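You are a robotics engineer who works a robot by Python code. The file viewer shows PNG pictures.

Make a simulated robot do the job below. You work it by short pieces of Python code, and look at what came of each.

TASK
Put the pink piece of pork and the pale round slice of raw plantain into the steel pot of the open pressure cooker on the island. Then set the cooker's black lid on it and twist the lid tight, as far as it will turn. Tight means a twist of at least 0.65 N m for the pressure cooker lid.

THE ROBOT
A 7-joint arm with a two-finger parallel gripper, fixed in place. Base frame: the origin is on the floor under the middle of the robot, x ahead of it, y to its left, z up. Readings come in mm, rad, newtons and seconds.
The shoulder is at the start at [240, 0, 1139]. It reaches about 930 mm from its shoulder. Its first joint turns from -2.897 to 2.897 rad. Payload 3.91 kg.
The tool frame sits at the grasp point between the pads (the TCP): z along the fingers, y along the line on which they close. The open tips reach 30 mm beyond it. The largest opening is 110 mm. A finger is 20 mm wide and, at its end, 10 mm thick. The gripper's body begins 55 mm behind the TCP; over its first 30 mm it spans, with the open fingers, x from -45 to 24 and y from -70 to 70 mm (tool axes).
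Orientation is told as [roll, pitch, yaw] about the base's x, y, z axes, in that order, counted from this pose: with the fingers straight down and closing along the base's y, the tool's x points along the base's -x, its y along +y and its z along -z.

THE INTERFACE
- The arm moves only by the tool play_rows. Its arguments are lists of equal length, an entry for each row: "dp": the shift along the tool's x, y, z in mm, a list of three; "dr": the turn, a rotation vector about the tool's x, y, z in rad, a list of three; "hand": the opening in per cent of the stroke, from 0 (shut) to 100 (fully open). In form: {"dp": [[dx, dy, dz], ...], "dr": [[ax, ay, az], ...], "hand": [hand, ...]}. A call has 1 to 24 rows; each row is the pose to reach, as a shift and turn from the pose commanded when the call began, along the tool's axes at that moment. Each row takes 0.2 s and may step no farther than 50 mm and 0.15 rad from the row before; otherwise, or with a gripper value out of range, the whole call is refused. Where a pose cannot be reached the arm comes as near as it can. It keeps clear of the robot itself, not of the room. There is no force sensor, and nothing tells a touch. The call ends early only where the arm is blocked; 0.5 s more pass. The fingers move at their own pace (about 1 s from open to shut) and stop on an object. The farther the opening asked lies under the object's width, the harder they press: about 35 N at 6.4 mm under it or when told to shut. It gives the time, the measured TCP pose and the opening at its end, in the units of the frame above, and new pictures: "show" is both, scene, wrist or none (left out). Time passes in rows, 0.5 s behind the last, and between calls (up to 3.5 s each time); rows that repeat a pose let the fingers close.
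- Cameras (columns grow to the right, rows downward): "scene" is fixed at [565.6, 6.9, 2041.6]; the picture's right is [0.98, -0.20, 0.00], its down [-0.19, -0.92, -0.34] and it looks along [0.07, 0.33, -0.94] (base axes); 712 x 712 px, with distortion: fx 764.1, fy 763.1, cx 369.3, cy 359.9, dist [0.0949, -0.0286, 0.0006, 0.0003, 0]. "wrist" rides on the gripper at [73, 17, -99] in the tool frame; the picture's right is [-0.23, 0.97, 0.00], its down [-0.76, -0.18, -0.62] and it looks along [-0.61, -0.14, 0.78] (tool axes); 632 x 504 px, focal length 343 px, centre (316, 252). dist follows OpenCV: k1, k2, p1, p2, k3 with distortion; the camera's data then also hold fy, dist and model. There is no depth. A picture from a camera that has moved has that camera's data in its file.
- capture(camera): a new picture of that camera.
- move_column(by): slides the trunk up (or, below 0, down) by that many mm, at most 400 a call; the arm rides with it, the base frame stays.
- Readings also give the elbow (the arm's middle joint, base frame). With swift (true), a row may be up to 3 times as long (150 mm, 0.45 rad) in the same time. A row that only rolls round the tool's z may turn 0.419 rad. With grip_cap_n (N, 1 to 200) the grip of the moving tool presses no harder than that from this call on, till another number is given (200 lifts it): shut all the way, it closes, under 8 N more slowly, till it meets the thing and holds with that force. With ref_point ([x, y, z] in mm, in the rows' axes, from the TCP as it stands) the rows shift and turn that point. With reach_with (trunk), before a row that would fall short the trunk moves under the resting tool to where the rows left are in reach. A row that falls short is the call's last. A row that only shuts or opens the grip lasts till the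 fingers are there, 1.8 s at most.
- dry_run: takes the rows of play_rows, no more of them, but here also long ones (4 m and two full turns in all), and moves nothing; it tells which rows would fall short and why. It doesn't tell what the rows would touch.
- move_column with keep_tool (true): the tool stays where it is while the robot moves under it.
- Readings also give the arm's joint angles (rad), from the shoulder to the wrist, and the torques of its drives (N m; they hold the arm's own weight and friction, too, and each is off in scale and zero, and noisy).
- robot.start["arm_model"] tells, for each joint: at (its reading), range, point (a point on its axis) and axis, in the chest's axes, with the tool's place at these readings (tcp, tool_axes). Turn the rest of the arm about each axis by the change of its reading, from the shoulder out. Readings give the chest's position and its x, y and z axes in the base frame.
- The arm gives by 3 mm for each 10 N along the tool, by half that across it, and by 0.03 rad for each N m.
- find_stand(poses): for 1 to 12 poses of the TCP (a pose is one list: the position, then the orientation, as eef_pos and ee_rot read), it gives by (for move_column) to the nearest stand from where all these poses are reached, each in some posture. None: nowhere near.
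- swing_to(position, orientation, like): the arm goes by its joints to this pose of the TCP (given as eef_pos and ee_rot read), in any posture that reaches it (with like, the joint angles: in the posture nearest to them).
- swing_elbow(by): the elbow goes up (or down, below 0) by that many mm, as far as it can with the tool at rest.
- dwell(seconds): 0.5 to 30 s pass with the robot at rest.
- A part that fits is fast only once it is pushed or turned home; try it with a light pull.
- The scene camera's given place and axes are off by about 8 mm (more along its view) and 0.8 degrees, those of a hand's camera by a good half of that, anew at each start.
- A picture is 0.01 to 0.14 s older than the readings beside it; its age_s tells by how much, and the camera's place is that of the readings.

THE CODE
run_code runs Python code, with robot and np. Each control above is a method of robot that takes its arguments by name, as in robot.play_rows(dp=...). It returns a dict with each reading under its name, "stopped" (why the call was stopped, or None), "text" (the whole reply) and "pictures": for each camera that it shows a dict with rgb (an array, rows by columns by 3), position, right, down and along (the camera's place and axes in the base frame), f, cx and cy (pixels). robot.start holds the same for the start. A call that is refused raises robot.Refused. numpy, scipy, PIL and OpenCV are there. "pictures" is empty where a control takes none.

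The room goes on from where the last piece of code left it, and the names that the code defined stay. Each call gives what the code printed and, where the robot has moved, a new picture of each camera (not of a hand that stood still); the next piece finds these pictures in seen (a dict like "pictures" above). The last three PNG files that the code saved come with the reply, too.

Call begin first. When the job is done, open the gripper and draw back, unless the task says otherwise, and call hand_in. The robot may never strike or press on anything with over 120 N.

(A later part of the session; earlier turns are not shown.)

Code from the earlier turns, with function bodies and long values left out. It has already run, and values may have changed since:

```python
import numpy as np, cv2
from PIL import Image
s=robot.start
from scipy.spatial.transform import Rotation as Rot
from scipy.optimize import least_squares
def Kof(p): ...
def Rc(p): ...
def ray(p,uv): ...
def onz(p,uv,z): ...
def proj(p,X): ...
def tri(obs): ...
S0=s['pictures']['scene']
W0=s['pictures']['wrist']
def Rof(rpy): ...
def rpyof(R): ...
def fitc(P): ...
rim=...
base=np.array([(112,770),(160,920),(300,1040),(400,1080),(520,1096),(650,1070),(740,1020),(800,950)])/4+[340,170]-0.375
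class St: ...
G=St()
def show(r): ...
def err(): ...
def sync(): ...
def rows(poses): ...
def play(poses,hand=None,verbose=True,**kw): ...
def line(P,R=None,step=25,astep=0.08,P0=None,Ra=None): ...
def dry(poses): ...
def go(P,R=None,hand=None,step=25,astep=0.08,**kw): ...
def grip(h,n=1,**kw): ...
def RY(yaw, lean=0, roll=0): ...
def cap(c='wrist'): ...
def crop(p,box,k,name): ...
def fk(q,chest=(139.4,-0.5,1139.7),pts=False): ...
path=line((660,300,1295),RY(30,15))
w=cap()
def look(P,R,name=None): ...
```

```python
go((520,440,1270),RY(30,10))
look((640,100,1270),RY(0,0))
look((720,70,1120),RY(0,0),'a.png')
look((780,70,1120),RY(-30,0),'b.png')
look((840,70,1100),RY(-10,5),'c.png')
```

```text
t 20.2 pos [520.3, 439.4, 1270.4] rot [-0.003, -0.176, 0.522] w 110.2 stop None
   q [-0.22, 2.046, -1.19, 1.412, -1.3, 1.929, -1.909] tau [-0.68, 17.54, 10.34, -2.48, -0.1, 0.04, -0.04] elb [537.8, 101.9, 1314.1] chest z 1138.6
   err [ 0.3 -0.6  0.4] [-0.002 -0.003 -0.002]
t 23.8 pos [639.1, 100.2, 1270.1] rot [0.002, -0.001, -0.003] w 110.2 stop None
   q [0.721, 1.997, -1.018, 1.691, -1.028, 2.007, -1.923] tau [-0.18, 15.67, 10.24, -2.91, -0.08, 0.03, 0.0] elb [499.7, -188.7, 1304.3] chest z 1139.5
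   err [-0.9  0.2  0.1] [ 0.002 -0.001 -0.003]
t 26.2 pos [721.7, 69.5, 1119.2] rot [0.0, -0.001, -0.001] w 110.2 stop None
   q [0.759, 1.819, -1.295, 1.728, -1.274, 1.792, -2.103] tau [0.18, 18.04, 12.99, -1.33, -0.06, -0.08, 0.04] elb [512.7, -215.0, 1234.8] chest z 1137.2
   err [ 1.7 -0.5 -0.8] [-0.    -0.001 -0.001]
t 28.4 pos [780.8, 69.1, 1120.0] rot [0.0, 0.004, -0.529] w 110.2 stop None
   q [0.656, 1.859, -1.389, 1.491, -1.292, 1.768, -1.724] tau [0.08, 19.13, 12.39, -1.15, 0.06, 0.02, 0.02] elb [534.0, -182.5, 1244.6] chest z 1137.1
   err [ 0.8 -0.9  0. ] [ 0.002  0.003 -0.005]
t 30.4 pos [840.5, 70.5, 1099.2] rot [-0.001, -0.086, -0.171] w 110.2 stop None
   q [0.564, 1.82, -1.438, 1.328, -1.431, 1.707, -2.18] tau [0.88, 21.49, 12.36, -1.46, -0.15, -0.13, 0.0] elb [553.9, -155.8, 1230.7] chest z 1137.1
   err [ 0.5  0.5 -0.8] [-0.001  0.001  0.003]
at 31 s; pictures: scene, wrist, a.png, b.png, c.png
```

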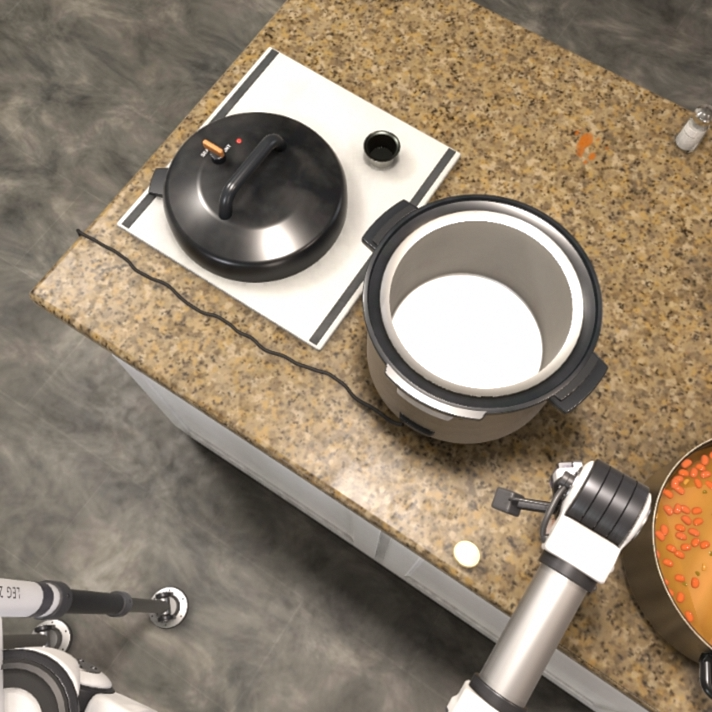

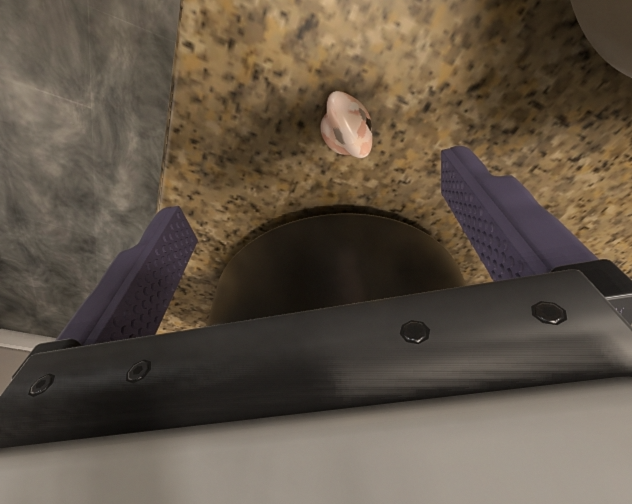

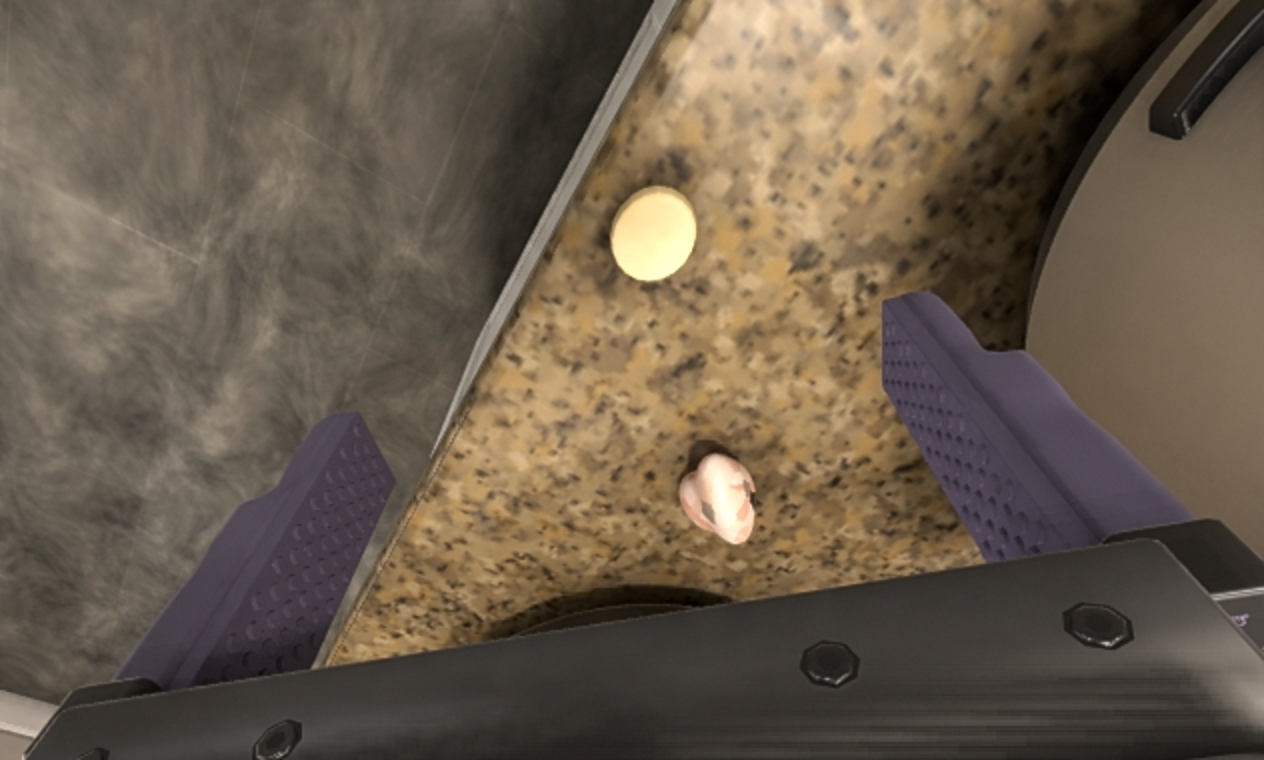

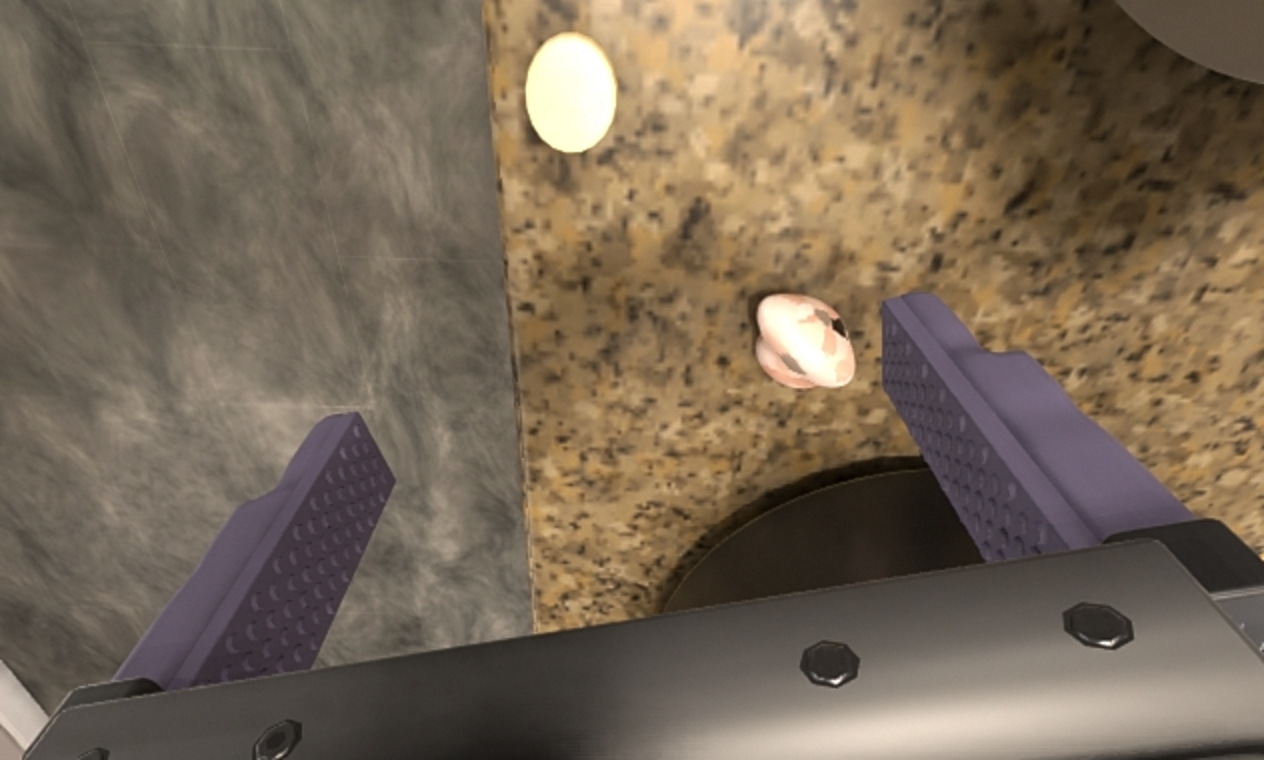

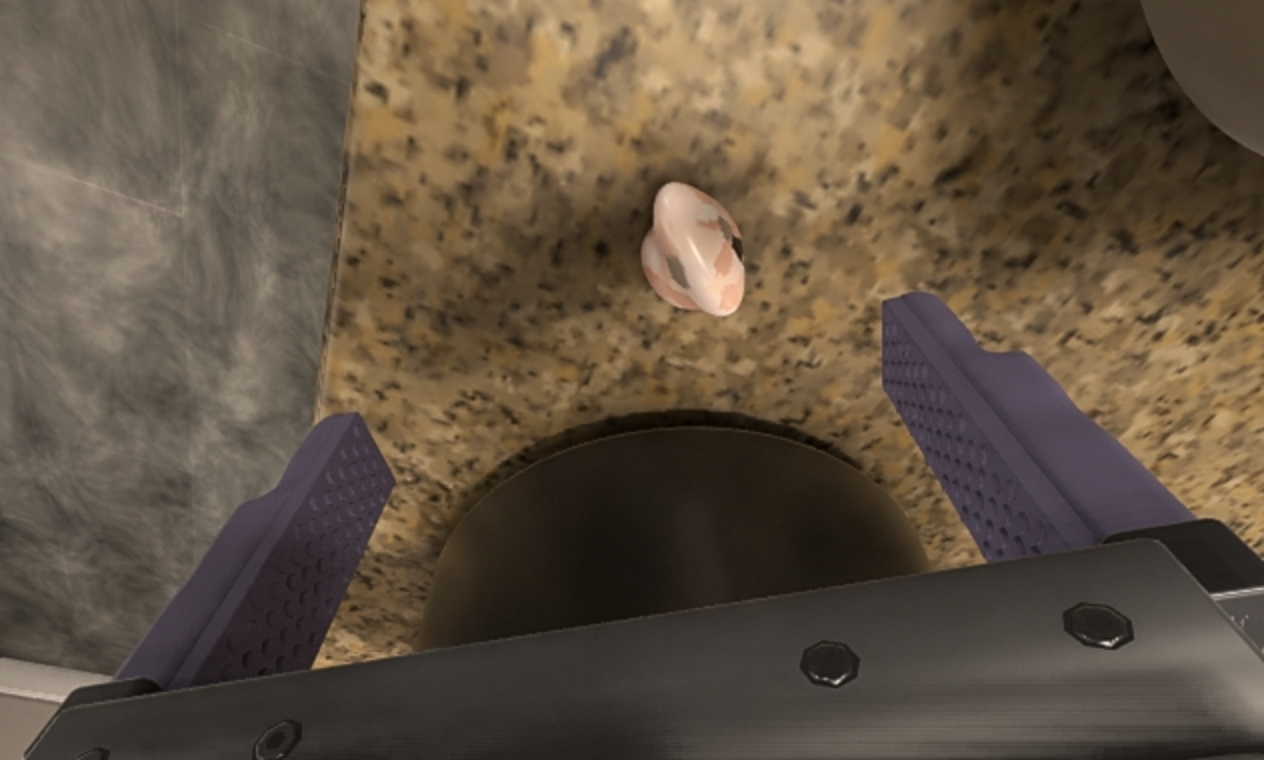

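```python
S1=seen['scene']
G.cal=np.zeros(13);G.cal[12]=950
def corr(p,x=None):
    if x is None:x=G.cal
    if p.get('cor'): return p
    d=x[0:6] if 'dist' in p else x[6:12]
    R=Rc(p);u,_,vt=np.linalg.svd(R);R=u@vt
    q=dict(p);q['position']=np.array(p['position'])+R@d[:3];R=R@Rot.from_rotvec(d[3:6]).as_matrix()
    q['right'],q['down'],q['along']=R.T;q['cor']=True
    return q
res=1.5
xs=np.arange(150,1300,res);ys=np.arange(-200,1150,res)
XX,YY=np.meshgrid(xs,ys)
gm=np.zeros((504,632),np.uint8)
cv2.fillPoly(gm,[np.array([(0,504),(0,380),(25,335),(55,335),(110,250),(160,200),(185,200),(203,240),(160,325),(490,275),(435,195),(435,140),(470,140),(525,170),(600,255),(632,255),(632,504)])],1)
def warp(p,z):
    X=np.c_[XX.ravel(),YY.ravel(),np.full(XX.size,z)]
    c=(X-p['position'])@Rc(p)
    n=c[:,:2]/np.maximum(c[:,2:3],1e-3)
    if 'dist' in p:
        k1,k2,p1,p2,_=p['dist'];r2=(n**2).sum(1);a=1+k1*r2+k2*r2*r2
        n=np.c_[n[:,0]*a+2*p1*n[:,0]*n[:,1]+p2*(r2+2*n[:,0]**2),n[:,1]*a+p1*(r2+2*n[:,1]**2)+2*p2*n[:,0]*n[:,1]]
    u=(n[:,0]*p['f']+p['cx']).reshape(XX.shape).astype('f4');v=(n[:,1]*p.get('fy',p['f'])+p['cy']).reshape(XX.shape).astype('f4')
    im=cv2.remap(p['rgb'],u,v,cv2.INTER_LINEAR)
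    m=np.ones(p['rgb'].shape[:2],np.uint8) if 'dist' in p else 1-gm
    m=cv2.remap(m,u,v,cv2.INTER_NEAREST)
    dist=np.linalg.norm(X-p['position'],axis=1).reshape(XX.shape)
    if 'dist' not in p: m[dist>650]=0
    g=cv2.cvtColor(im,cv2.COLOR_RGB2GRAY).astype('f4');g=cv2.GaussianBlur(g,(0,0),0.9)-cv2.GaussianBlur(g,(0,0),5)
    hsv=cv2.cvtColor(cv2.GaussianBlur(im,(0,0),2),cv2.COLOR_RGB2HSV)
    m=m*((hsv[...,1]>55)&(hsv[...,0]>10)&(hsv[...,0]<28))
    return g,m.astype(np.uint8)
def matches(sr=16,h=14):
    z=G.cal[12];out=[]
    Ss=[S0,S1];Ws=[warp(corr(S),z) for S in Ss]
    for vi,w in enumerate(G.views):
        wc=corr(w);g,m=warp(wc,z);m=cv2.erode(m,np.ones((2*h+1,2*h+1),np.uint8));n=0
        for j in range(40,len(ys)-40,16):
            for i in range(40,len(xs)-40,16):
                if not m[j,i]:continue
                for si in (1,0):
                    gs,ms=Ws[si]
                    if not ms[j,i]:continue
                    c=cv2.matchTemplate(gs[j-h-sr:j+h+sr+1,i-h-sr:i+h+sr+1],g[j-h:j+h+1,i-h:i+h+1],cv2.TM_CCOEFF_NORMED)
                    b,a=np.unravel_index(c.argmax(),c.shape)
                    if c[b,a]<0.65 or min(a,b)==0 or max(a,b)==2*sr:continue
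                    da=0.5*(c[b,a-1]-c[b,a+1])/(c[b,a-1]-2*c[b,a]+c[b,a+1]);db=0.5*(c[b-1,a]-c[b+1,a])/(c[b-1,a]-2*c[b,a]+c[b+1,a])
                    Xw=[xs[i],ys[j],z];Xs=[xs[i]+(a+da-sr)*res,ys[j]+(b+db-sr)*res,z]
                    out.append((vi,*proj(wc,Xw)[0],*proj(corr(S0),Xs)[0]));n+=1;break
        print(vi,n,end='; ')
    return np.array(out)
def resid(x,M,prior=True):
    o=[];Sx=corr(S0,x)
    for vi in np.unique(M[:,0]).astype(int):
        m=M[M[:,0]==vi]
        o.append((onz(corr(G.views[vi],x),m[:,1:3],x[12])-onz(Sx,m[:,3:5],x[12]))[:,:2].ravel())
    if prior:o.append(x[:12]/np.array([8,8,12,.014,.014,.014,4,4,6,.008,.008,.008])*2)
    return np.concatenate(o)
for it in range(2):
    M=matches(sr=16 if it==0 else 5)
    o=least_squares(resid,G.cal,args=(M,),loss='soft_l1',f_scale=1.0,x_scale=[1,1,1,.001,.001,.001]*2+[1])
    G.cal=o.x;rr=resid(o.x,M,False);print('\n',o.x[:6],o.x[6:12],o.x[12],np.median(abs(rr)))
for vi in np.unique(M[:,0]).astype(int):
    rr=resid(G.cal,M[M[:,0]==vi],False).reshape(-1,2);print(vi,len(rr),np.median(rr,0),np.median(abs(rr),0))
```

```text
0 75; 1 33; 2 0; 3 32; 4 6; 5 0; 6 10; 7 0; 8 101; 9 35; 10 45; 11 35; 
 [10.72   2.846  1.85  -0.003  0.008 -0.003] [ 2.537  8.06  -7.304  0.006  0.007 -0.006] 919.2184197401028 0.37382631969362023
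0 69; 1 30; 2 0; 3 6; 4 28; 5 2; 6 23; 7 0; 8 123; 9 67; 10 69; 11 66; 
 [10.041  0.826  2.567 -0.004  0.009 -0.002] [ 3.608  7.054 -6.661  0.005  0.006 -0.006] 917.5532154242334 0.3638436959116689
0 69 [ 0.263 -0.198] [0.263 0.254]
1 30 [-0.6    0.193] [0.6   0.209]
3 6 [-0.005  0.598] [0.106 0.598]
4 28 [ 0.173 -0.076] [0.173 0.353]
5 2 [1.389 0.095] [1.389 0.095]
6 23 [-0.109  0.813] [0.358 0.813]
8 123 [-0.501  0.107] [0.534 0.133]
9 67 [ 0.533 -0.752] [0.533 0.752]
10 69 [-0.068 -0.2  ] [0.173 0.236]
11 66 [-0.254  0.982] [0.406 1.029]
at 31 s; pictures: none, as the robot has not moved
```

```python
V=G.views
for name,f in (('raw',lambda p:p),('cor',corr)):
    print(name)
    print(' slice',tri([(f(V[9]),(654/2-.25,234/2-.25)),(f(V[10]),(571/2-.25,92/2-.25)),(f(V[0]),(279,255))]))
    print(' matcorner far',tri([(f(V[3]),(653/2,422/2)),(f(V[2]),(1071/2,299/2)),(f(V[5]),(441/2,605/2)),(f(V[7]),(445/2,486/2))]))
    print(' matcorner near',tri([(f(V[0]),(470,139)),(f(V[5]),(118/2,83/2))]))
    print(' red',tri([(f(V[3]),(1079/2,25/2)),(f(V[4]),(741/2,222/2)),(f(V[5]),(781/2,436/2)),(f(V[6]),(821/2,309/2)),(f(V[7]),(866/2,353/2))]))
    P=np.array(s['eef_pos']);R=Rof(s['ee_rot'])
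    print(proj(f(W0),[P+R@np.array(v) for v in [(10,55,30),(-10,55,30),(10,-55,30),(-10,-55,30)]]))
for it in range(2):
    M=matches(sr=5)
    o=least_squares(resid,G.cal,args=(M,),loss='soft_l1',f_scale=1.0,x_scale=[1,1,1,.001,.001,.001]*2+[1])
    G.cal=o.x;rr=resid(o.x,M,False);print('\n',o.x[:6],o.x[6:12],o.x[12],np.median(abs(rr)))
crop(V[9],(140,180,240,280),8,'a.png');crop(V[9],(410,120,510,220),8,'b.png')
```

```text
raw
 slice (array([736.654,  75.503, 929.582]), [1.2, 3.5, 0.7])
 matcorner far (array([899.403, 720.109, 920.337]), [1.5, 1.0, 0.9, 0.8])
 matcorner near (array([596.408, 419.361, 916.268]), [0.7, 1.2])
 red (array([538.424, 773.853, 982.442]), [1.2, 0.9, 1.5, 2.8, 1.0])
[[448.385 151.007]
 [448.125 195.241]
 [188.534 206.599]
 [207.806 242.342]]
cor
 slice (array([739.926,  79.818, 933.526]), [1.3, 0.4, 0.4])
 matcorner far (array([894.423, 725.175, 927.546]), [1.4, 0.6, 1.1, 1.5])
 matcorner near (array([592.123, 423.874, 929.666]), [0.4, 0.6])
 red (array([532.736, 773.978, 993.53 ]), [1.2, 0.6, 1.4, 1.2, 1.5])
[[431.444 141.323]
 [432.209 184.422]
 [184.125 193.83 ]
 [202.612 229.296]]
0 69; 1 30; 2 0; 3 6; 4 18; 5 2; 6 25; 7 0; 8 123; 9 70; 10 70; 11 67; 
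 [10.211  1.164  2.671 -0.004  0.009 -0.002] [ 3.701  6.918 -6.568  0.005  0.006 -0.006] 917.3569764319064 0.3614225823660604
0 69; 1 30; 2 0; 3 6; 4 18; 5 2; 6 25; 7 0; 8 123; 9 70; 10 70; 11 67; 
 [10.085  1.217  2.706 -0.004  0.009 -0.002] [ 3.678  6.894 -6.562  0.005  0.006 -0.006] 917.3335394833704 0.3604837167036976
at 31 s; pictures: a.png, b.png
```

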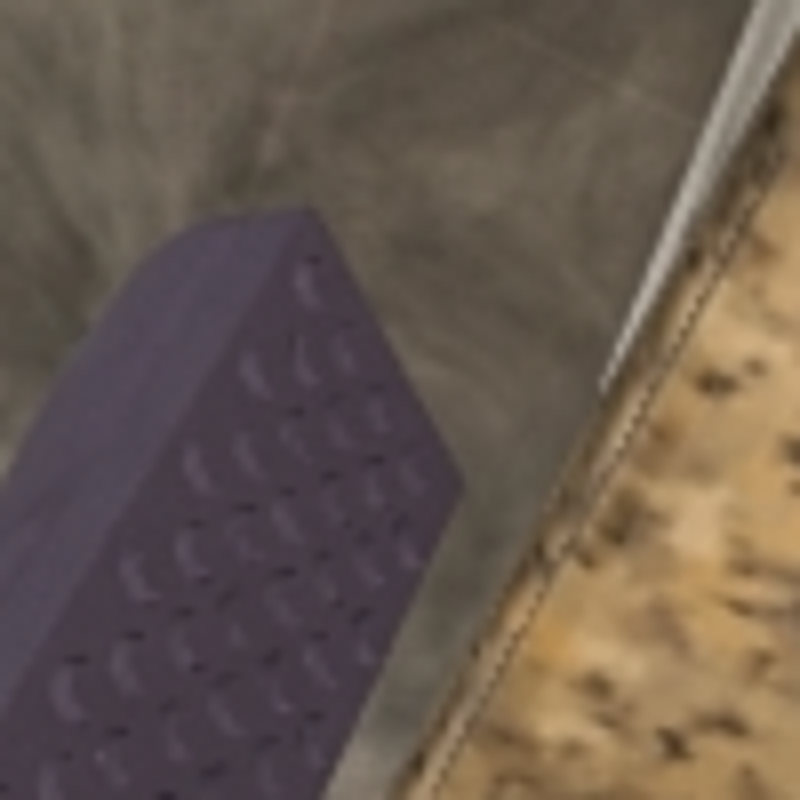

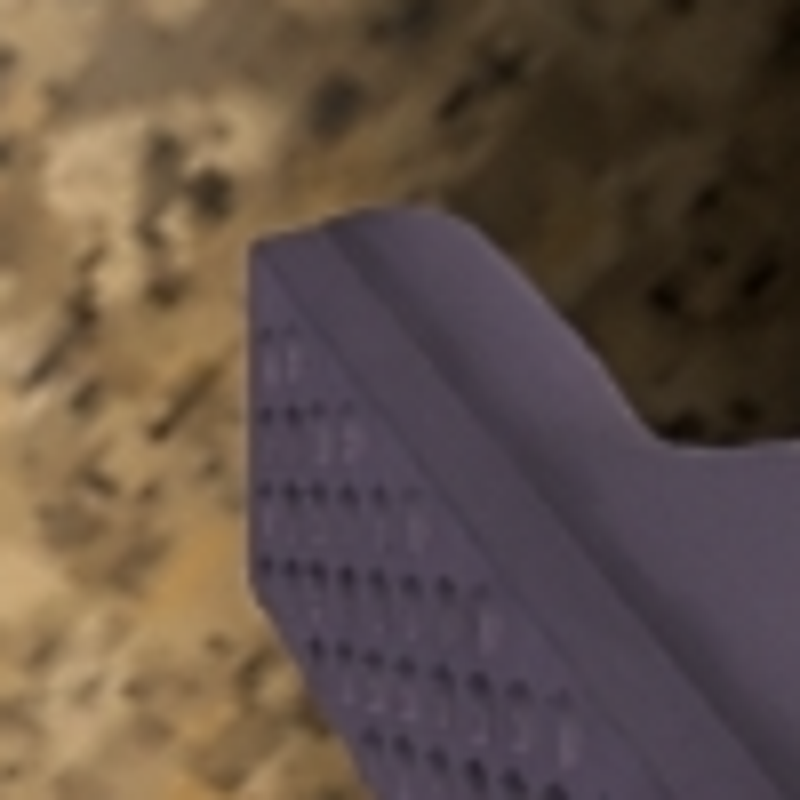

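```python
P_s=np.array(s['eef_pos']);R_s=Rof(s['ee_rot'])
tipuv=np.array([(440.75,149.9),(440.75,193.25),(178.5,205.1),(197.75,240.4)])
tipX=np.array([P_s+R_s@np.array(v) for v in [(10,55,30),(-10,55,30),(10,-55,30),(-10,-55,30)]])
def resid2(x,M):
    r=resid(x,M,False)
    return np.r_[r*0.3,x[:12]/np.array([8,8,12,.014,.014,.014,4,4,6,.008,.008,.008]),(proj(corr(W0,x),tipX)-tipuv).ravel()*1.5]
o=least_squares(resid2,G.cal,args=(M,),x_scale=[1,1,1,.001,.001,.001]*2+[1])
G.cal=o.x;rr=resid(o.x,M,False);print('\n',o.x[:6],o.x[6:12],o.x[12],np.median(abs(rr)))
print(proj(corr(W0),tipX)-tipuv)
for vi in np.unique(M[:,0]).astype(int):
    rr=resid(G.cal,M[M[:,0]==vi],False).reshape(-1,2);print(vi,len(rr),np.median(rr,0),np.median(abs(rr),0))
f=corr
print(' slice',tri([(f(V[9]),(654/2-.25,234/2-.25)),(f(V[10]),(571/2-.25,92/2-.25)),(f(V[0]),(279,255)),(f(S0),(466.5,553.5))]))
print(' matcorner far',tri([(f(V[3]),(653/2,422/2)),(f(V[2]),(1071/2,299/2)),(f(V[5]),(441/2,605/2)),(f(V[7]),(445/2,486/2)),(f(S0),(460,153))]))
print(' matcorner near',tri([(f(V[0]),(470,139)),(f(V[5]),(118/2,83/2)),(f(S0),(319,348))]))
print(' red',tri([(f(V[3]),(1079/2,25/2)),(f(V[4]),(741/2,222/2)),(f(V[5]),(781/2,436/2)),(f(V[6]),(821/2,309/2)),(f(V[7]),(866/2,353/2)),(f(S0),(120+476/4-.5,80+243/4-.5))]))
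print(' pork',tri([(f(V[9]),(718/2,498/2)),(f(V[10]),(804/2,340/2)),(f(V[11]),(694/2,250/2)),(f(V[1]),(187/2,210/2)),(f(S0),(561.5,528.5))]))
```

```text
[ 5.042  8.     9.942 -0.     0.015 -0.001] [ 2.651  1.394  1.384  0.006  0.007 -0.002] 905.707269849891 0.5696567258045047
[[-0.657 -0.696]
 [-0.453  0.753]
 [ 0.085 -0.43 ]
 [ 0.762  0.712]]
0 69 [ 0.33 -0.7 ] [0.33  0.705]
1 30 [0.311 1.501] [0.311 1.501]
3 6 [-0.421 -0.264] [0.421 0.264]
4 18 [ 0.743 -0.142] [0.743 0.142]
5 2 [ 1.353 -0.556] [1.353 0.556]
6 25 [-0.029  0.891] [0.156 0.891]
8 123 [-0.806  0.205] [0.81  0.215]
9 70 [ 0.542 -0.852] [0.542 0.852]
10 70 [-0.487 -0.505] [0.559 0.523]
11 67 [0.109 0.781] [0.352 0.914]
 slice (array([740.847,  79.059, 921.237]), [1.0, 1.4, 0.5, 0.8])
 matcorner far (array([897.609, 727.497, 916.115]), [1.2, 0.2, 0.6, 0.8, 0.2])
 matcorner near (array([594.757, 425.113, 916.993]), [0.8, 1.0, 0.8])
 red (array([534.867, 776.488, 983.737]), [0.8, 0.8, 0.6, 0.8, 0.8, 0.2])
 pork (array([883.42 ,  86.383, 921.361]), [2.5, 1.0, 2.3, 2.4, 1.4])
at 31 s; pictures: none, as the robot has not moved
```

```python
Sc=corr(S0);zc=906
crop(S0,(600,420,712,712),4,'a.png')
b=np.array([(860,410),(760,445),(620,510),(480,590),(445,640)])
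for uv in [(690,426),(560,450),(460,530),(810,445),(900,510)]: print(onz(corr(V[11]),np.array(uv)/2,zc+3))
print(fitc(onz(corr(V[11]),np.array([(690,426),(560,450),(460,530),(810,445),(900,510)])/2,zc+3)))
rimb=np.array([(711,440),(685,455),(665,484),(654,520),(657,560),(672,600),(695,632)])
for z in (1000,1040,1080,1120): print(z,fitc(onz(Sc,rimb,z)))
for z in (1100,1120,1140): print('cooker',z,fitc(onz(Sc,rim,z)))
print('base',fitc(onz(Sc,base,zc+8)))
def ortho(p,c,z,half=60,k=5):
    a=np.arange(-half,half,1/k);X,Y=np.meshgrid(c[0]+a,c[1]-a)
    uv=proj(corr(p),np.c_[X.ravel(),Y.ravel(),np.full(X.size,z)]).astype('f4')
    im=cv2.remap(p['rgb'],uv[:,0].reshape(X.shape),uv[:,1].reshape(X.shape),cv2.INTER_CUBIC)
    for t in range(-half,half+1,10):
        i=int((t+half)*k);col=(0,255,0) if t==0 else (0,0,255)
        for t2 in range(-half,half+1,10): cv2.circle(im,(i,int((t2+half)*k)),2,col if t2==0 else (0,0,255),-1)
    return im
Image.fromarray(np.vstack([np.hstack([ortho(p,(883,86),921,40) for p in (S0,V[11],V[10])]),np.hstack([ortho(p,(741,79),921,40) for p in (S0,V[9],V[10])])])).save('b.png')
```

```text
[973.379  54.918 909.   ]
[960.906 -12.907 909.   ]
[990.882 -92.75  909.   ]
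[1010.339  108.863  909.   ]
[1078.479  146.266  909.   ]
(array([1114.85 ,   -3.014]), np.float64(153.38464892640877), np.float64(0.5101964132819787))
1000 (array([1126.614,   -2.138]), np.float64(159.74712398943578), np.float64(0.6317002101229132))
1040 (array([1104.977,   -1.985]), np.float64(153.54054290845082), np.float64(0.6071570541956463))
1080 (array([1083.339,   -1.832]), np.float64(147.33396182745994), np.float64(0.5826138982683859))
1120 (array([1061.701,   -1.678]), np.float64(141.12738074647558), np.float64(0.5580707423411193))
cooker 1100 (array([816.499, 383.023]), np.float64(158.86055954062007), np.float64(0.5694687139422613))
cooker 1120 (array([811.189, 374.821]), np.float64(155.44248994917376), np.float64(0.557215932634941))
cooker 1140 (array([805.878, 366.619]), np.float64(152.02442035772717), np.float64(0.5449631513276534))
base (array([811.008, 376.607]), np.float64(147.1785990518798), np.float64(1.1623457132748327))
at 31 s; pictures: a.png, b.png
```

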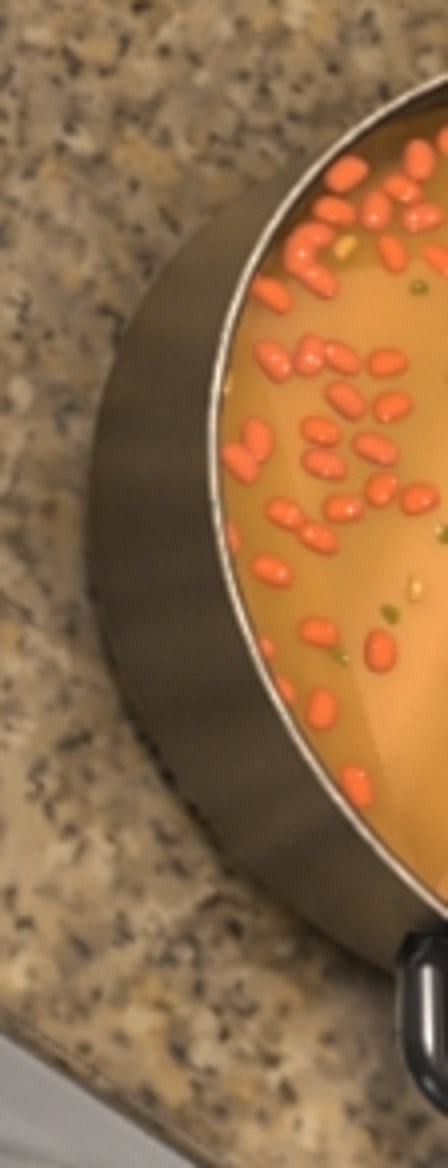

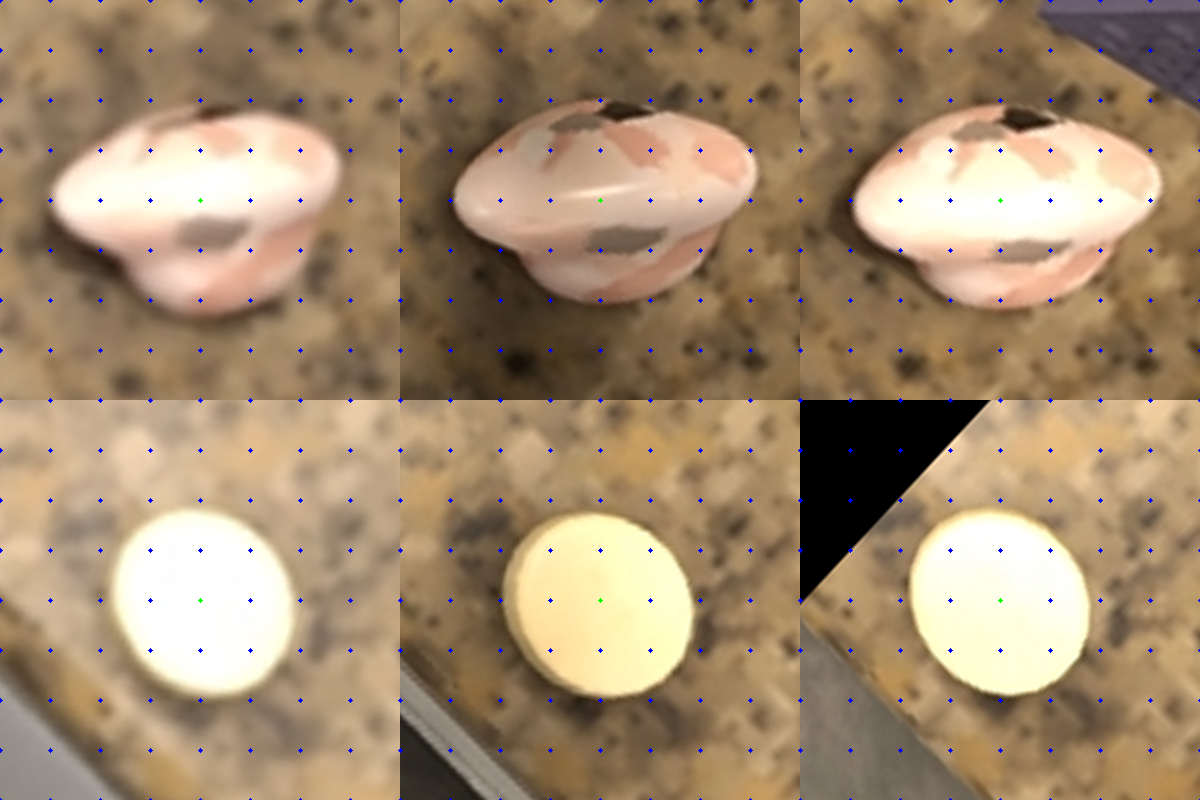

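```python
Rp=RY(7,10)
def tipP(X,R): return np.array(X,float)-30*R[:,2]
go(tipP((884,85,1040),Rp),Rp,hand=66)
go(tipP((884,85,960),Rp),Rp,step=15)
w=cap();G.views.append(w);crop(w,(130,60,500,340),3,'a.png')
print(tri([(corr(V[9]),(718/2,498/2)),(corr(V[10]),(804/2,340/2)),(corr(V[11]),(694/2,250/2))]))
print(proj(corr(w),[(884,85,921)]))
Image.fromarray(np.hstack([ortho(p,(883,86),906,60) for p in (S0,w)])).save('b.png')
```

```text
t 32.0 pos [879.6, 84.6, 1070.0] rot [-0.001, -0.172, 0.122] w 73.1 stop None
   q [0.506, 1.765, -1.468, 1.251, -1.522, 1.592, -2.506] tau [0.22, 22.41, 12.45, -0.83, -0.15, -0.24, 0.02] elb [564.2, -137.5, 1209.4] chest z 1137.1
   err [0.771 0.235 0.456] [-0.001  0.002 -0.   ]
t 33.6 pos [880.3, 84.7, 989.5] rot [-0.001, -0.173, 0.121] w 73.1 stop None
   q [0.531, 1.663, -1.546, 1.319, -1.595, 1.484, -2.47] tau [-0.4, 22.44, 12.75, -0.81, -0.12, -0.18, 0.02] elb [568.8, -149.6, 1171.2] chest z 1137.2
   err [ 1.471  0.335 -0.044] [-0.001  0.001 -0.001]
(array([879.259,  86.68 , 928.433]), [2.2, 1.3, 1.7])
[[308.175 151.959]]
at 34 s; pictures: scene, wrist, a.png, b.png
```

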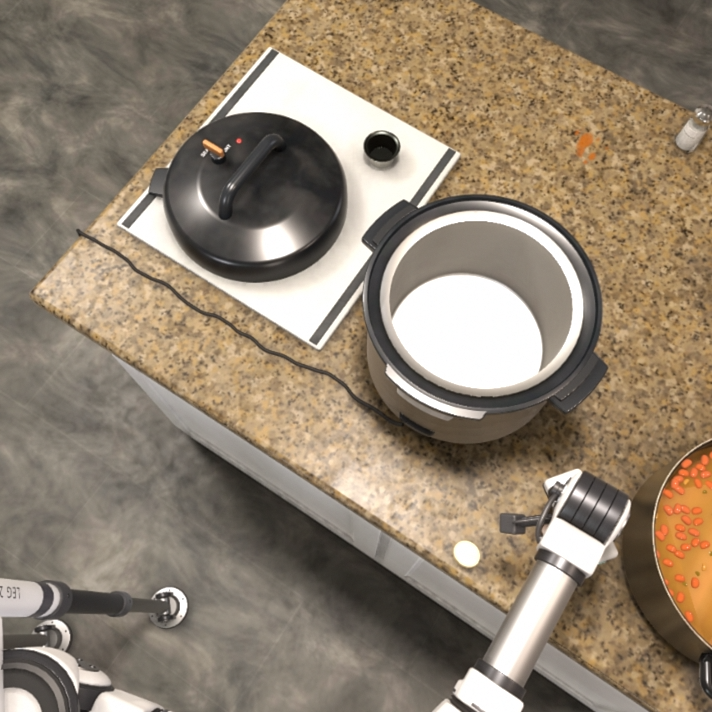

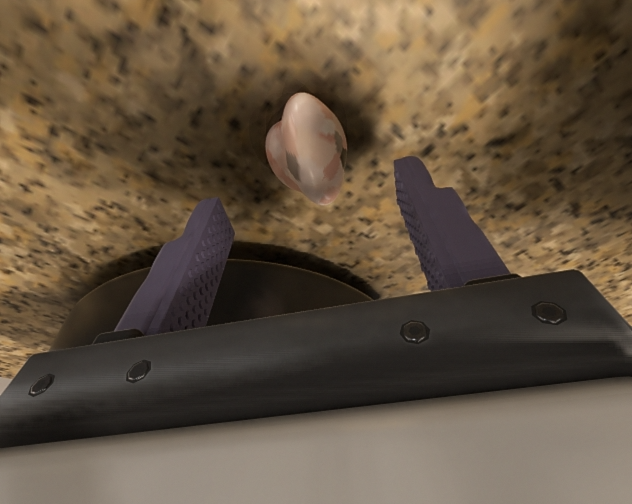

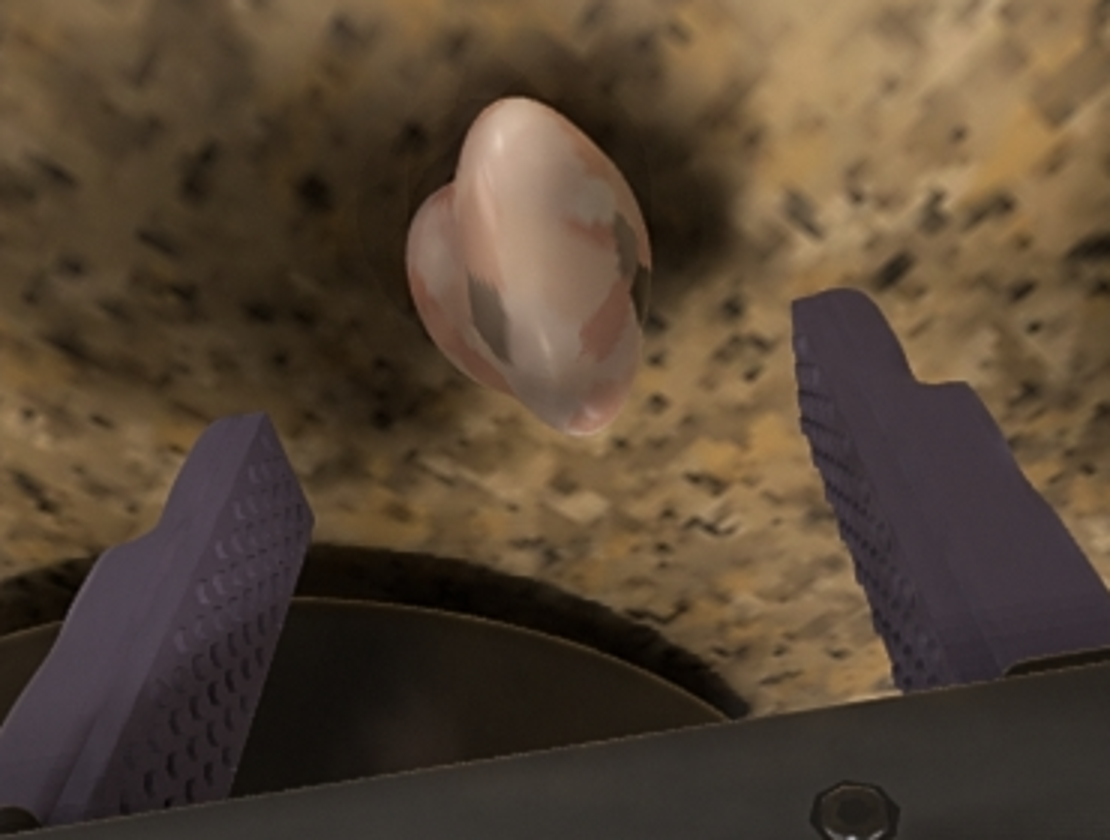

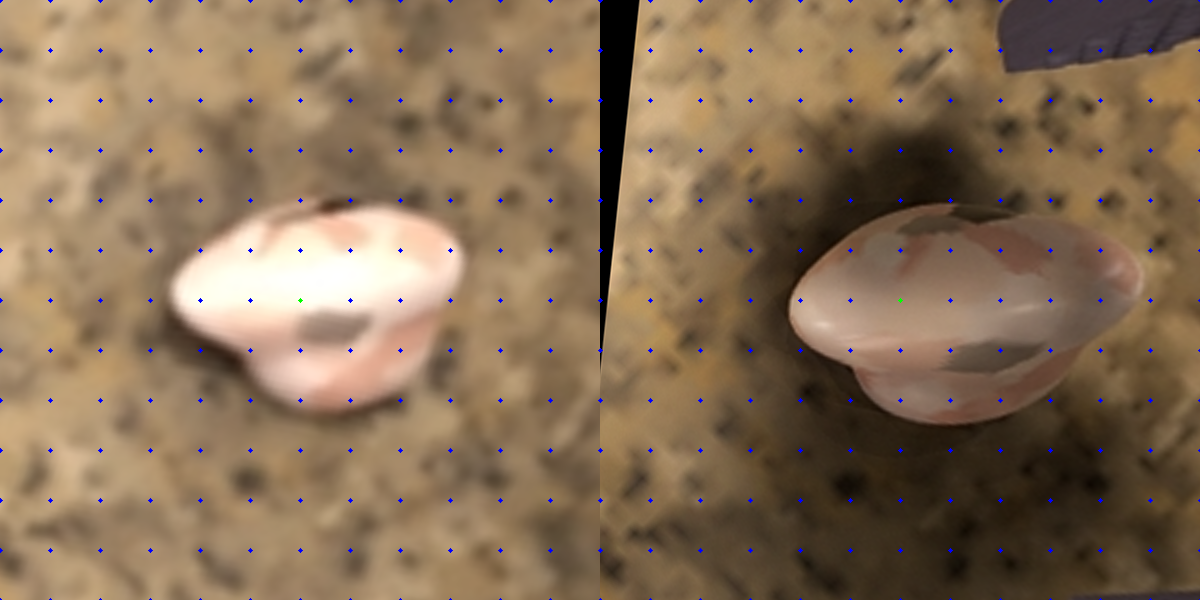

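```python
go(tipP((885,85.5,911),Rp),Rp,step=8)
w=cap();crop(w,(130,60,500,340),3,'a.png')
grip(0,grip_cap_n=14)
grip(0,2)
```

```text
t 35.4 pos [879.6, 85.8, 941.5] rot [0.001, -0.173, 0.121] w 73.1 stop None
   q [0.532, 1.604, -1.597, 1.332, -1.642, 1.419, -2.456] tau [0.0, 20.91, 11.76, -0.78, -0.41, -0.38, 0.06] elb [571.1, -152.7, 1151.1] chest z 1137.3
   err [-0.229  0.935  0.956] [ 0.001  0.002 -0.001]
t 37.8 pos [879.8, 85.5, 941.5] rot [0.001, -0.173, 0.122] w 40.2 stop None
   q [0.532, 1.604, -1.597, 1.332, -1.642, 1.419, -2.457] tau [0.31, 21.05, 11.18, -0.16, -0.13, -0.02, 0.01] elb [565.5, -152.6, 1148.2] chest z 1137.2
   err [-0.029  0.635  0.956] [ 0.001  0.002 -0.   ]
t 38.3 pos [879.8, 85.5, 941.5] rot [0.001, -0.173, 0.122] w 40.2 stop None
   q [0.534, 1.604, -1.597, 1.332, -1.642, 1.419, -2.457] tau [0.21, 20.81, 11.39, -0.39, 0.0, -0.01, 0.0] elb [565.5, -152.6, 1148.2] chest z 1137.2
   err [-0.029  0.635  0.956] [ 0.001  0.002 -0.   ]
at 38 s; pictures: scene, wrist, a.png
```

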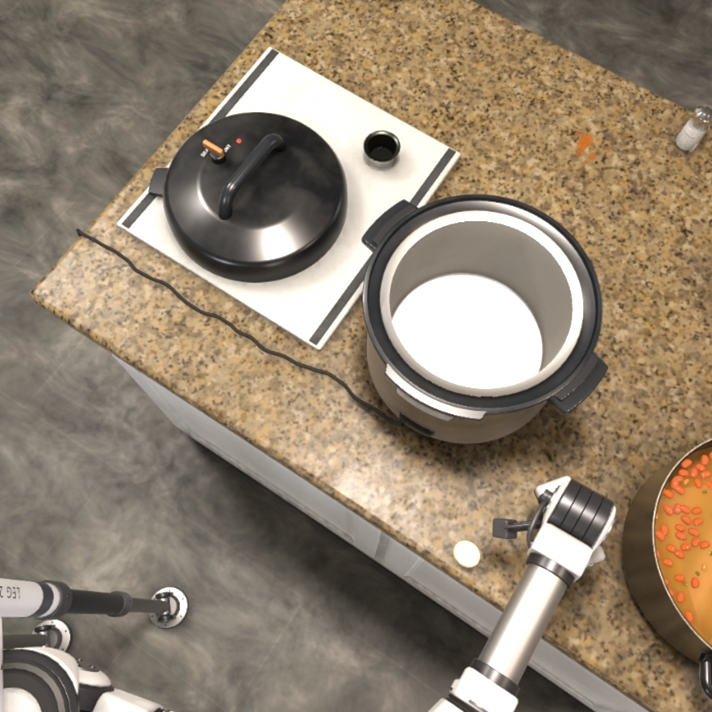

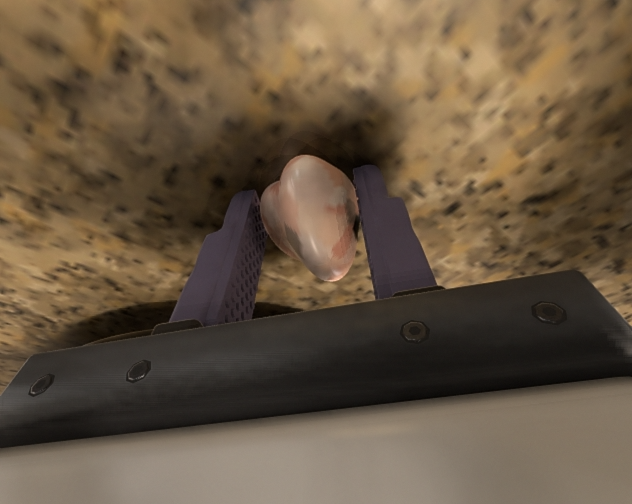

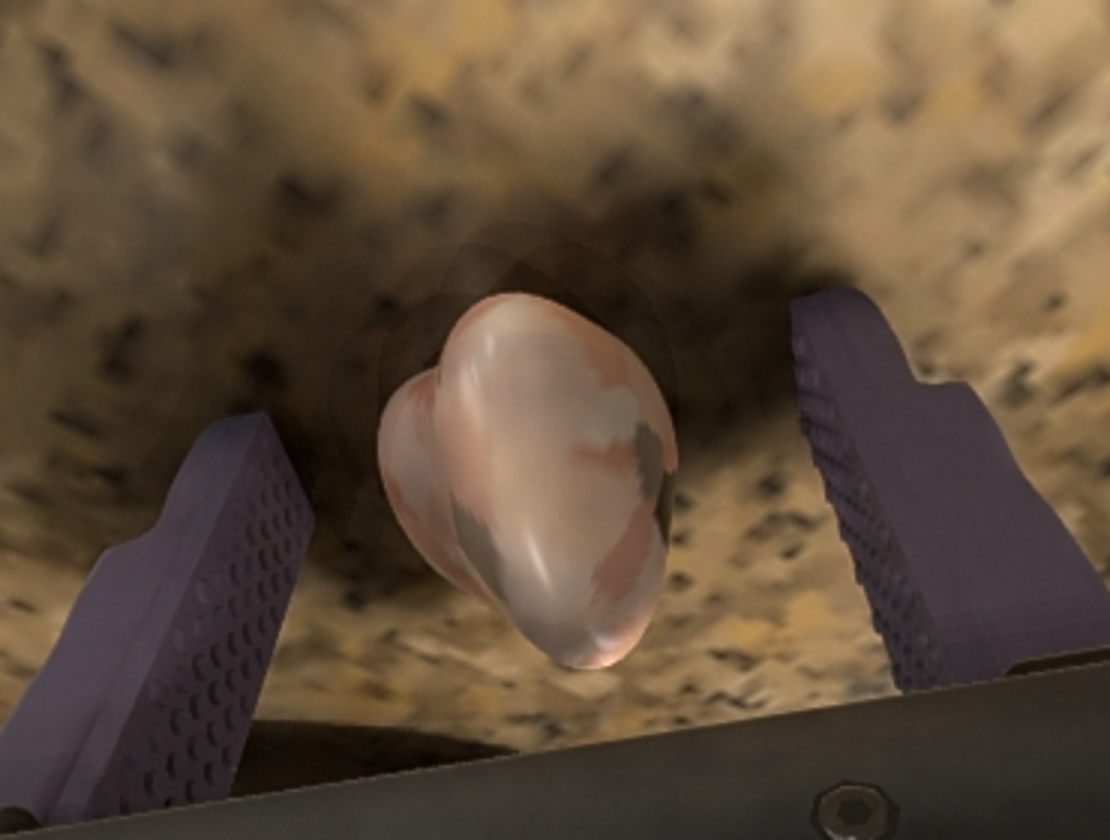

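```python
go(G.P+[-5,0,40],step=10)
go(G.P+[-25,0,100],step=20)
def circfit(obs,x0):
    def rs(x):
        o=[]
        for p,uv in obs:
            X=onz(corr(p),np.array(uv,float),x[2]);o.append(np.linalg.norm(X[:,:2]-x[:2],axis=1)-x[3])
        return np.concatenate(o)
    o=least_squares(rs,x0,loss='soft_l1');return o.x,np.round(o.fun,1)
sc=lambda a:np.array(a)/4+[340,170]-0.375
w2=lambda a:np.array(a)/2-0.25
print('steel inner',circfit([(S0,sc([(545,205),(930,560),(198,520),(590,876),(800,300)])),(V[1],w2([(402,400),(650,213),(630,559),(880,385)])),(V[2],w2([(208,170),(925,190),(580,523)]))],[811,375,1120,110]))
print('steel outer',circfit([(S0,sc([(560,162),(973,550),(160,500),(580,907)])),(V[1],w2([(372,395),(660,188),(630,576)])),(V[2],w2([(154,140),(970,160),(580,557)]))],[811,375,1120,120]))
print('floor',circfit([(S0,sc([(490,413),(811,715),(215,590),(700,490)])),(V[1],w2([(625,390),(458,290),(803,255)])),(V[2],w2([(345,60),(812,70),(590,334)]))],[811,375,950,110]))
print('outer',circfit([(S0,rim),(V[1],w2([(630,596),(317,385),(880,525)])),(V[2],w2([(590,580),(100,290),(1010,320),(850,510)]))],[811,375,1120,155]))
```

```text
t 39.8 pos [873.9, 83.8, 981.1] rot [0.001, -0.173, 0.122] w 40.2 stop None
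   q [0.543, 1.658, -1.557, 1.347, -1.597, 1.47, -2.454] tau [-0.23, 21.95, 13.15, -1.03, -0.16, -0.11, -0.04] elb [564.1, -153.3, 1170.1] chest z 1137.1
   err [-0.929 -1.065  0.556] [ 0.001  0.002 -0.   ]
t 41.4 pos [850.6, 84.8, 1082.6] rot [0.001, -0.173, 0.122] w 40.2 stop None
   q [0.576, 1.792, -1.45, 1.388, -1.485, 1.595, -2.435] tau [0.16, 20.7, 12.81, -1.67, -0.04, -0.1, -0.09] elb [552.3, -162.0, 1221.4] chest z 1137.2
   err [ 0.771 -0.065  2.056] [ 0.001  0.002 -0.   ]
steel inner (array([ 804.898,  366.035, 1132.415,  116.89 ]), array([-0.9,  0.5, -0.5,  1.9, -1.7, -1.9,  0.1,  0.3,  1. , -0.3,  0.4,  0.5]))
steel outer (array([ 805.599,  366.306, 1137.278,  129.363]), array([-0.3, -0.4,  0. ,  1.3, -1.7,  0.4, -0.2, -0.3, -0.1,  7.6]))
floor (array([806.62 , 367.579, 978.875, 113.259]), array([ 0.1,  0.1, -0.9, -0.3, -0.4, -0.7,  1.3,  0.8, -0.2,  0.5]))
outer (array([ 805.574,  366.604, 1140.864,  151.894]), array([-0.7,  0.5,  0.3,  0.1, -0.8,  0.2, -0. ,  1.2,  0.3, -0.9, -0.1, -0.5, -3.1, -1.8, 11.4, -0.5,  1.5, -0.2,  5.2]))
at 41 s; pictures: scene, wrist
```

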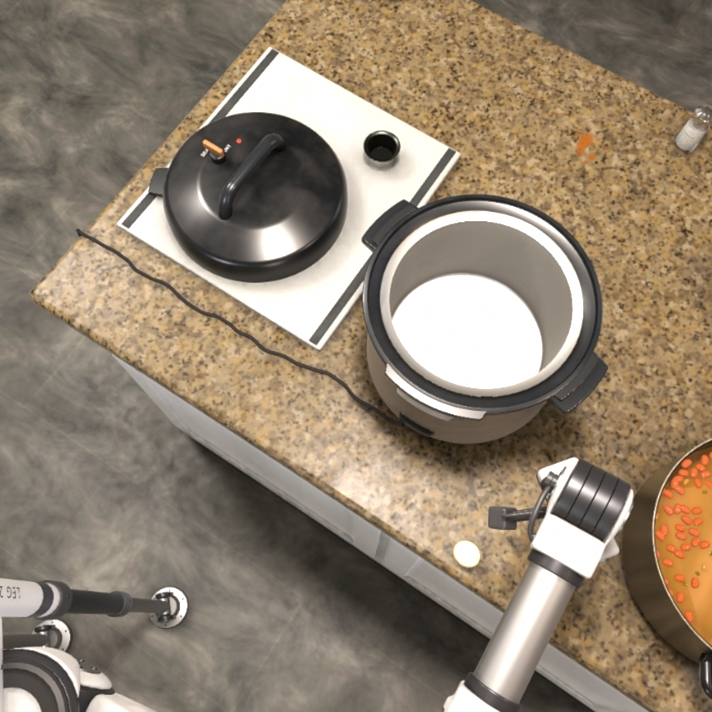

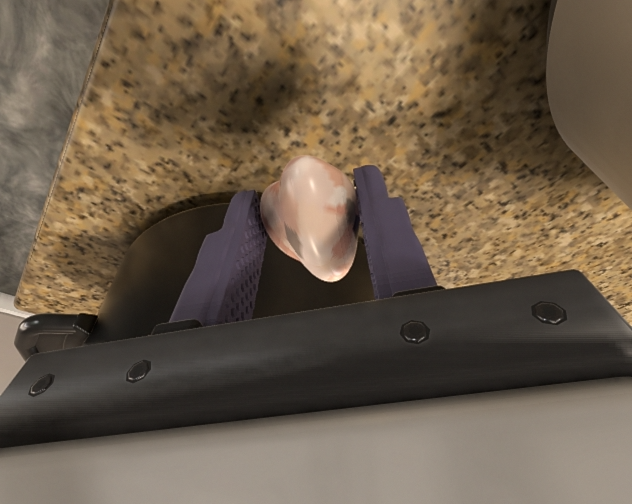

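```python
def intool(p,P,rpy):
    p=corr(p);R=Rof(rpy);q=dict(p);q['position']=R.T@(p['position']-np.array(P))
    for k in('right','down','along'):q[k]=R.T@p[k]
    return q
T1=intool(S0,(429.1,217.4,1332.2),(0.002,0,0.001));T2=intool(S0,(659.9,302.2,1295.4),(-0.006,-0.257,0.525));T3=intool(S0,(500.6,660.8,1190.6),(-0.002,-0.351,0.87));T4=intool(S0,(840.5,70.5,1099.2),(-0.001,-0.086,-0.171));T5=intool(S0,(520.4,521.0,1199.6),(0.003,-0.351,1.043))
print('cam',tri([(T1,(22,393)),(T2,(288,340)),(T3,(121,143)),(T4,(505,501)),(T5,(168,254))]))
print('box',tri([(T1,(188,400)),(T2,(404,276)),(T3,(197,75))]))
Rd=RY(15,0)
C=np.array([805.5,366.5,0])
p1=line((800,110,1215),RY(10,8))
p2=line(C+[0,0,1215],Rd,P0=p1[-1][0],Ra=p1[-1][1])
print(dry(p1+p2)['text'])
print(dry([p1[-1],p2[-1],(C+[15,5,1012],Rd)])['text'])
```

```text
cam (array([  81.677,   17.825, -110.56 ]), [2.2, 2.7, 2.6, 1.5, 0.7])
box (array([-37.316,  -0.685, -63.123]), [2.8, 1.9, 0.8])
would fall short: row 17 (row 17: the arm is stretched; short by 13.0 mm and 0.0 rad; no clear posture reaches the last pose from here; it does with the tool turned by [0.454, -0.262, 0.0] rad about the base axes; with reach_with the robot looks for a place from which the rows are in reach)
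would fall short: row 2 (row 2: the arm is stretched; short by 12.0 mm and 0.0 rad; another posture of the arm reaches the last pose; with reach_with the robot looks for a place from which the rows are in reach)
at 41 s; pictures: scene, wrist
```

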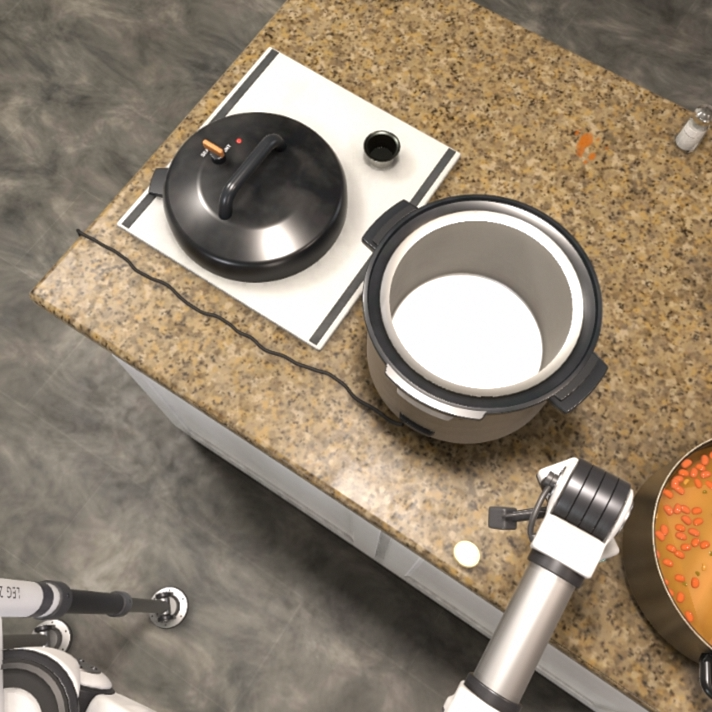

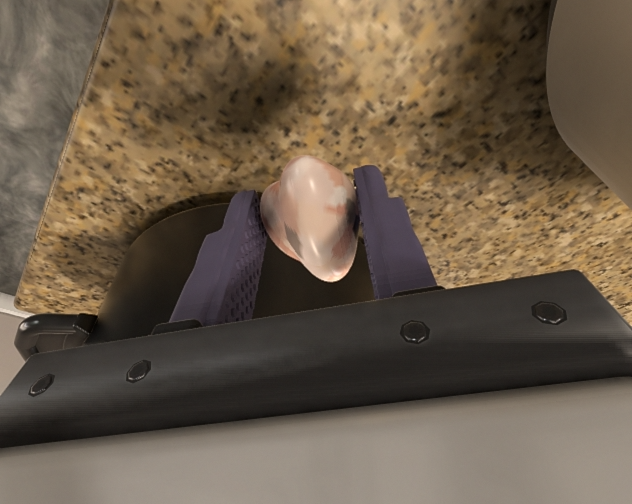

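```python
r=robot.move_column(by=28,keep_tool=True);G.last=r;show(r);print(err(),r['trunk travel left (down, up)'])
sync();G.R=Rp
Rd=RY(-90,0)
def leanrad(R,deg,az=33):
    a=np.radians(az);return Rot.from_rotvec(np.radians(deg)*np.array([np.sin(a),-np.cos(a),0])).as_matrix()@R
print(leanrad(Rd,10)[:,2])
way=[((800,100,1215),leanrad(RY(-20,0),6,10)),((795,335,1215),leanrad(Rd,6)),((805.5,333,1150),Rd),((805.5,333,1013),Rd)]
print(dry(way)['text'])
```

```text
t 42.5 pos [851.2, 84.1, 1080.0] rot [0.001, -0.172, 0.121] w 40.2 stop None
   q [0.583, 1.749, -1.475, 1.417, -1.522, 1.562, -2.419] tau [-0.42, 21.96, 13.85, -1.01, -0.07, -0.07, -0.03] elb [556.4, -163.3, 1231.5] chest z 1165.8
(array([ 1.371, -0.765, -0.544]), array([ 0.001,  0.003, -0.001])) [-682.0, 1.0]
[ 0.146  0.095 -0.985]
every row is in reach
at 43 s; pictures: scene, wrist
```

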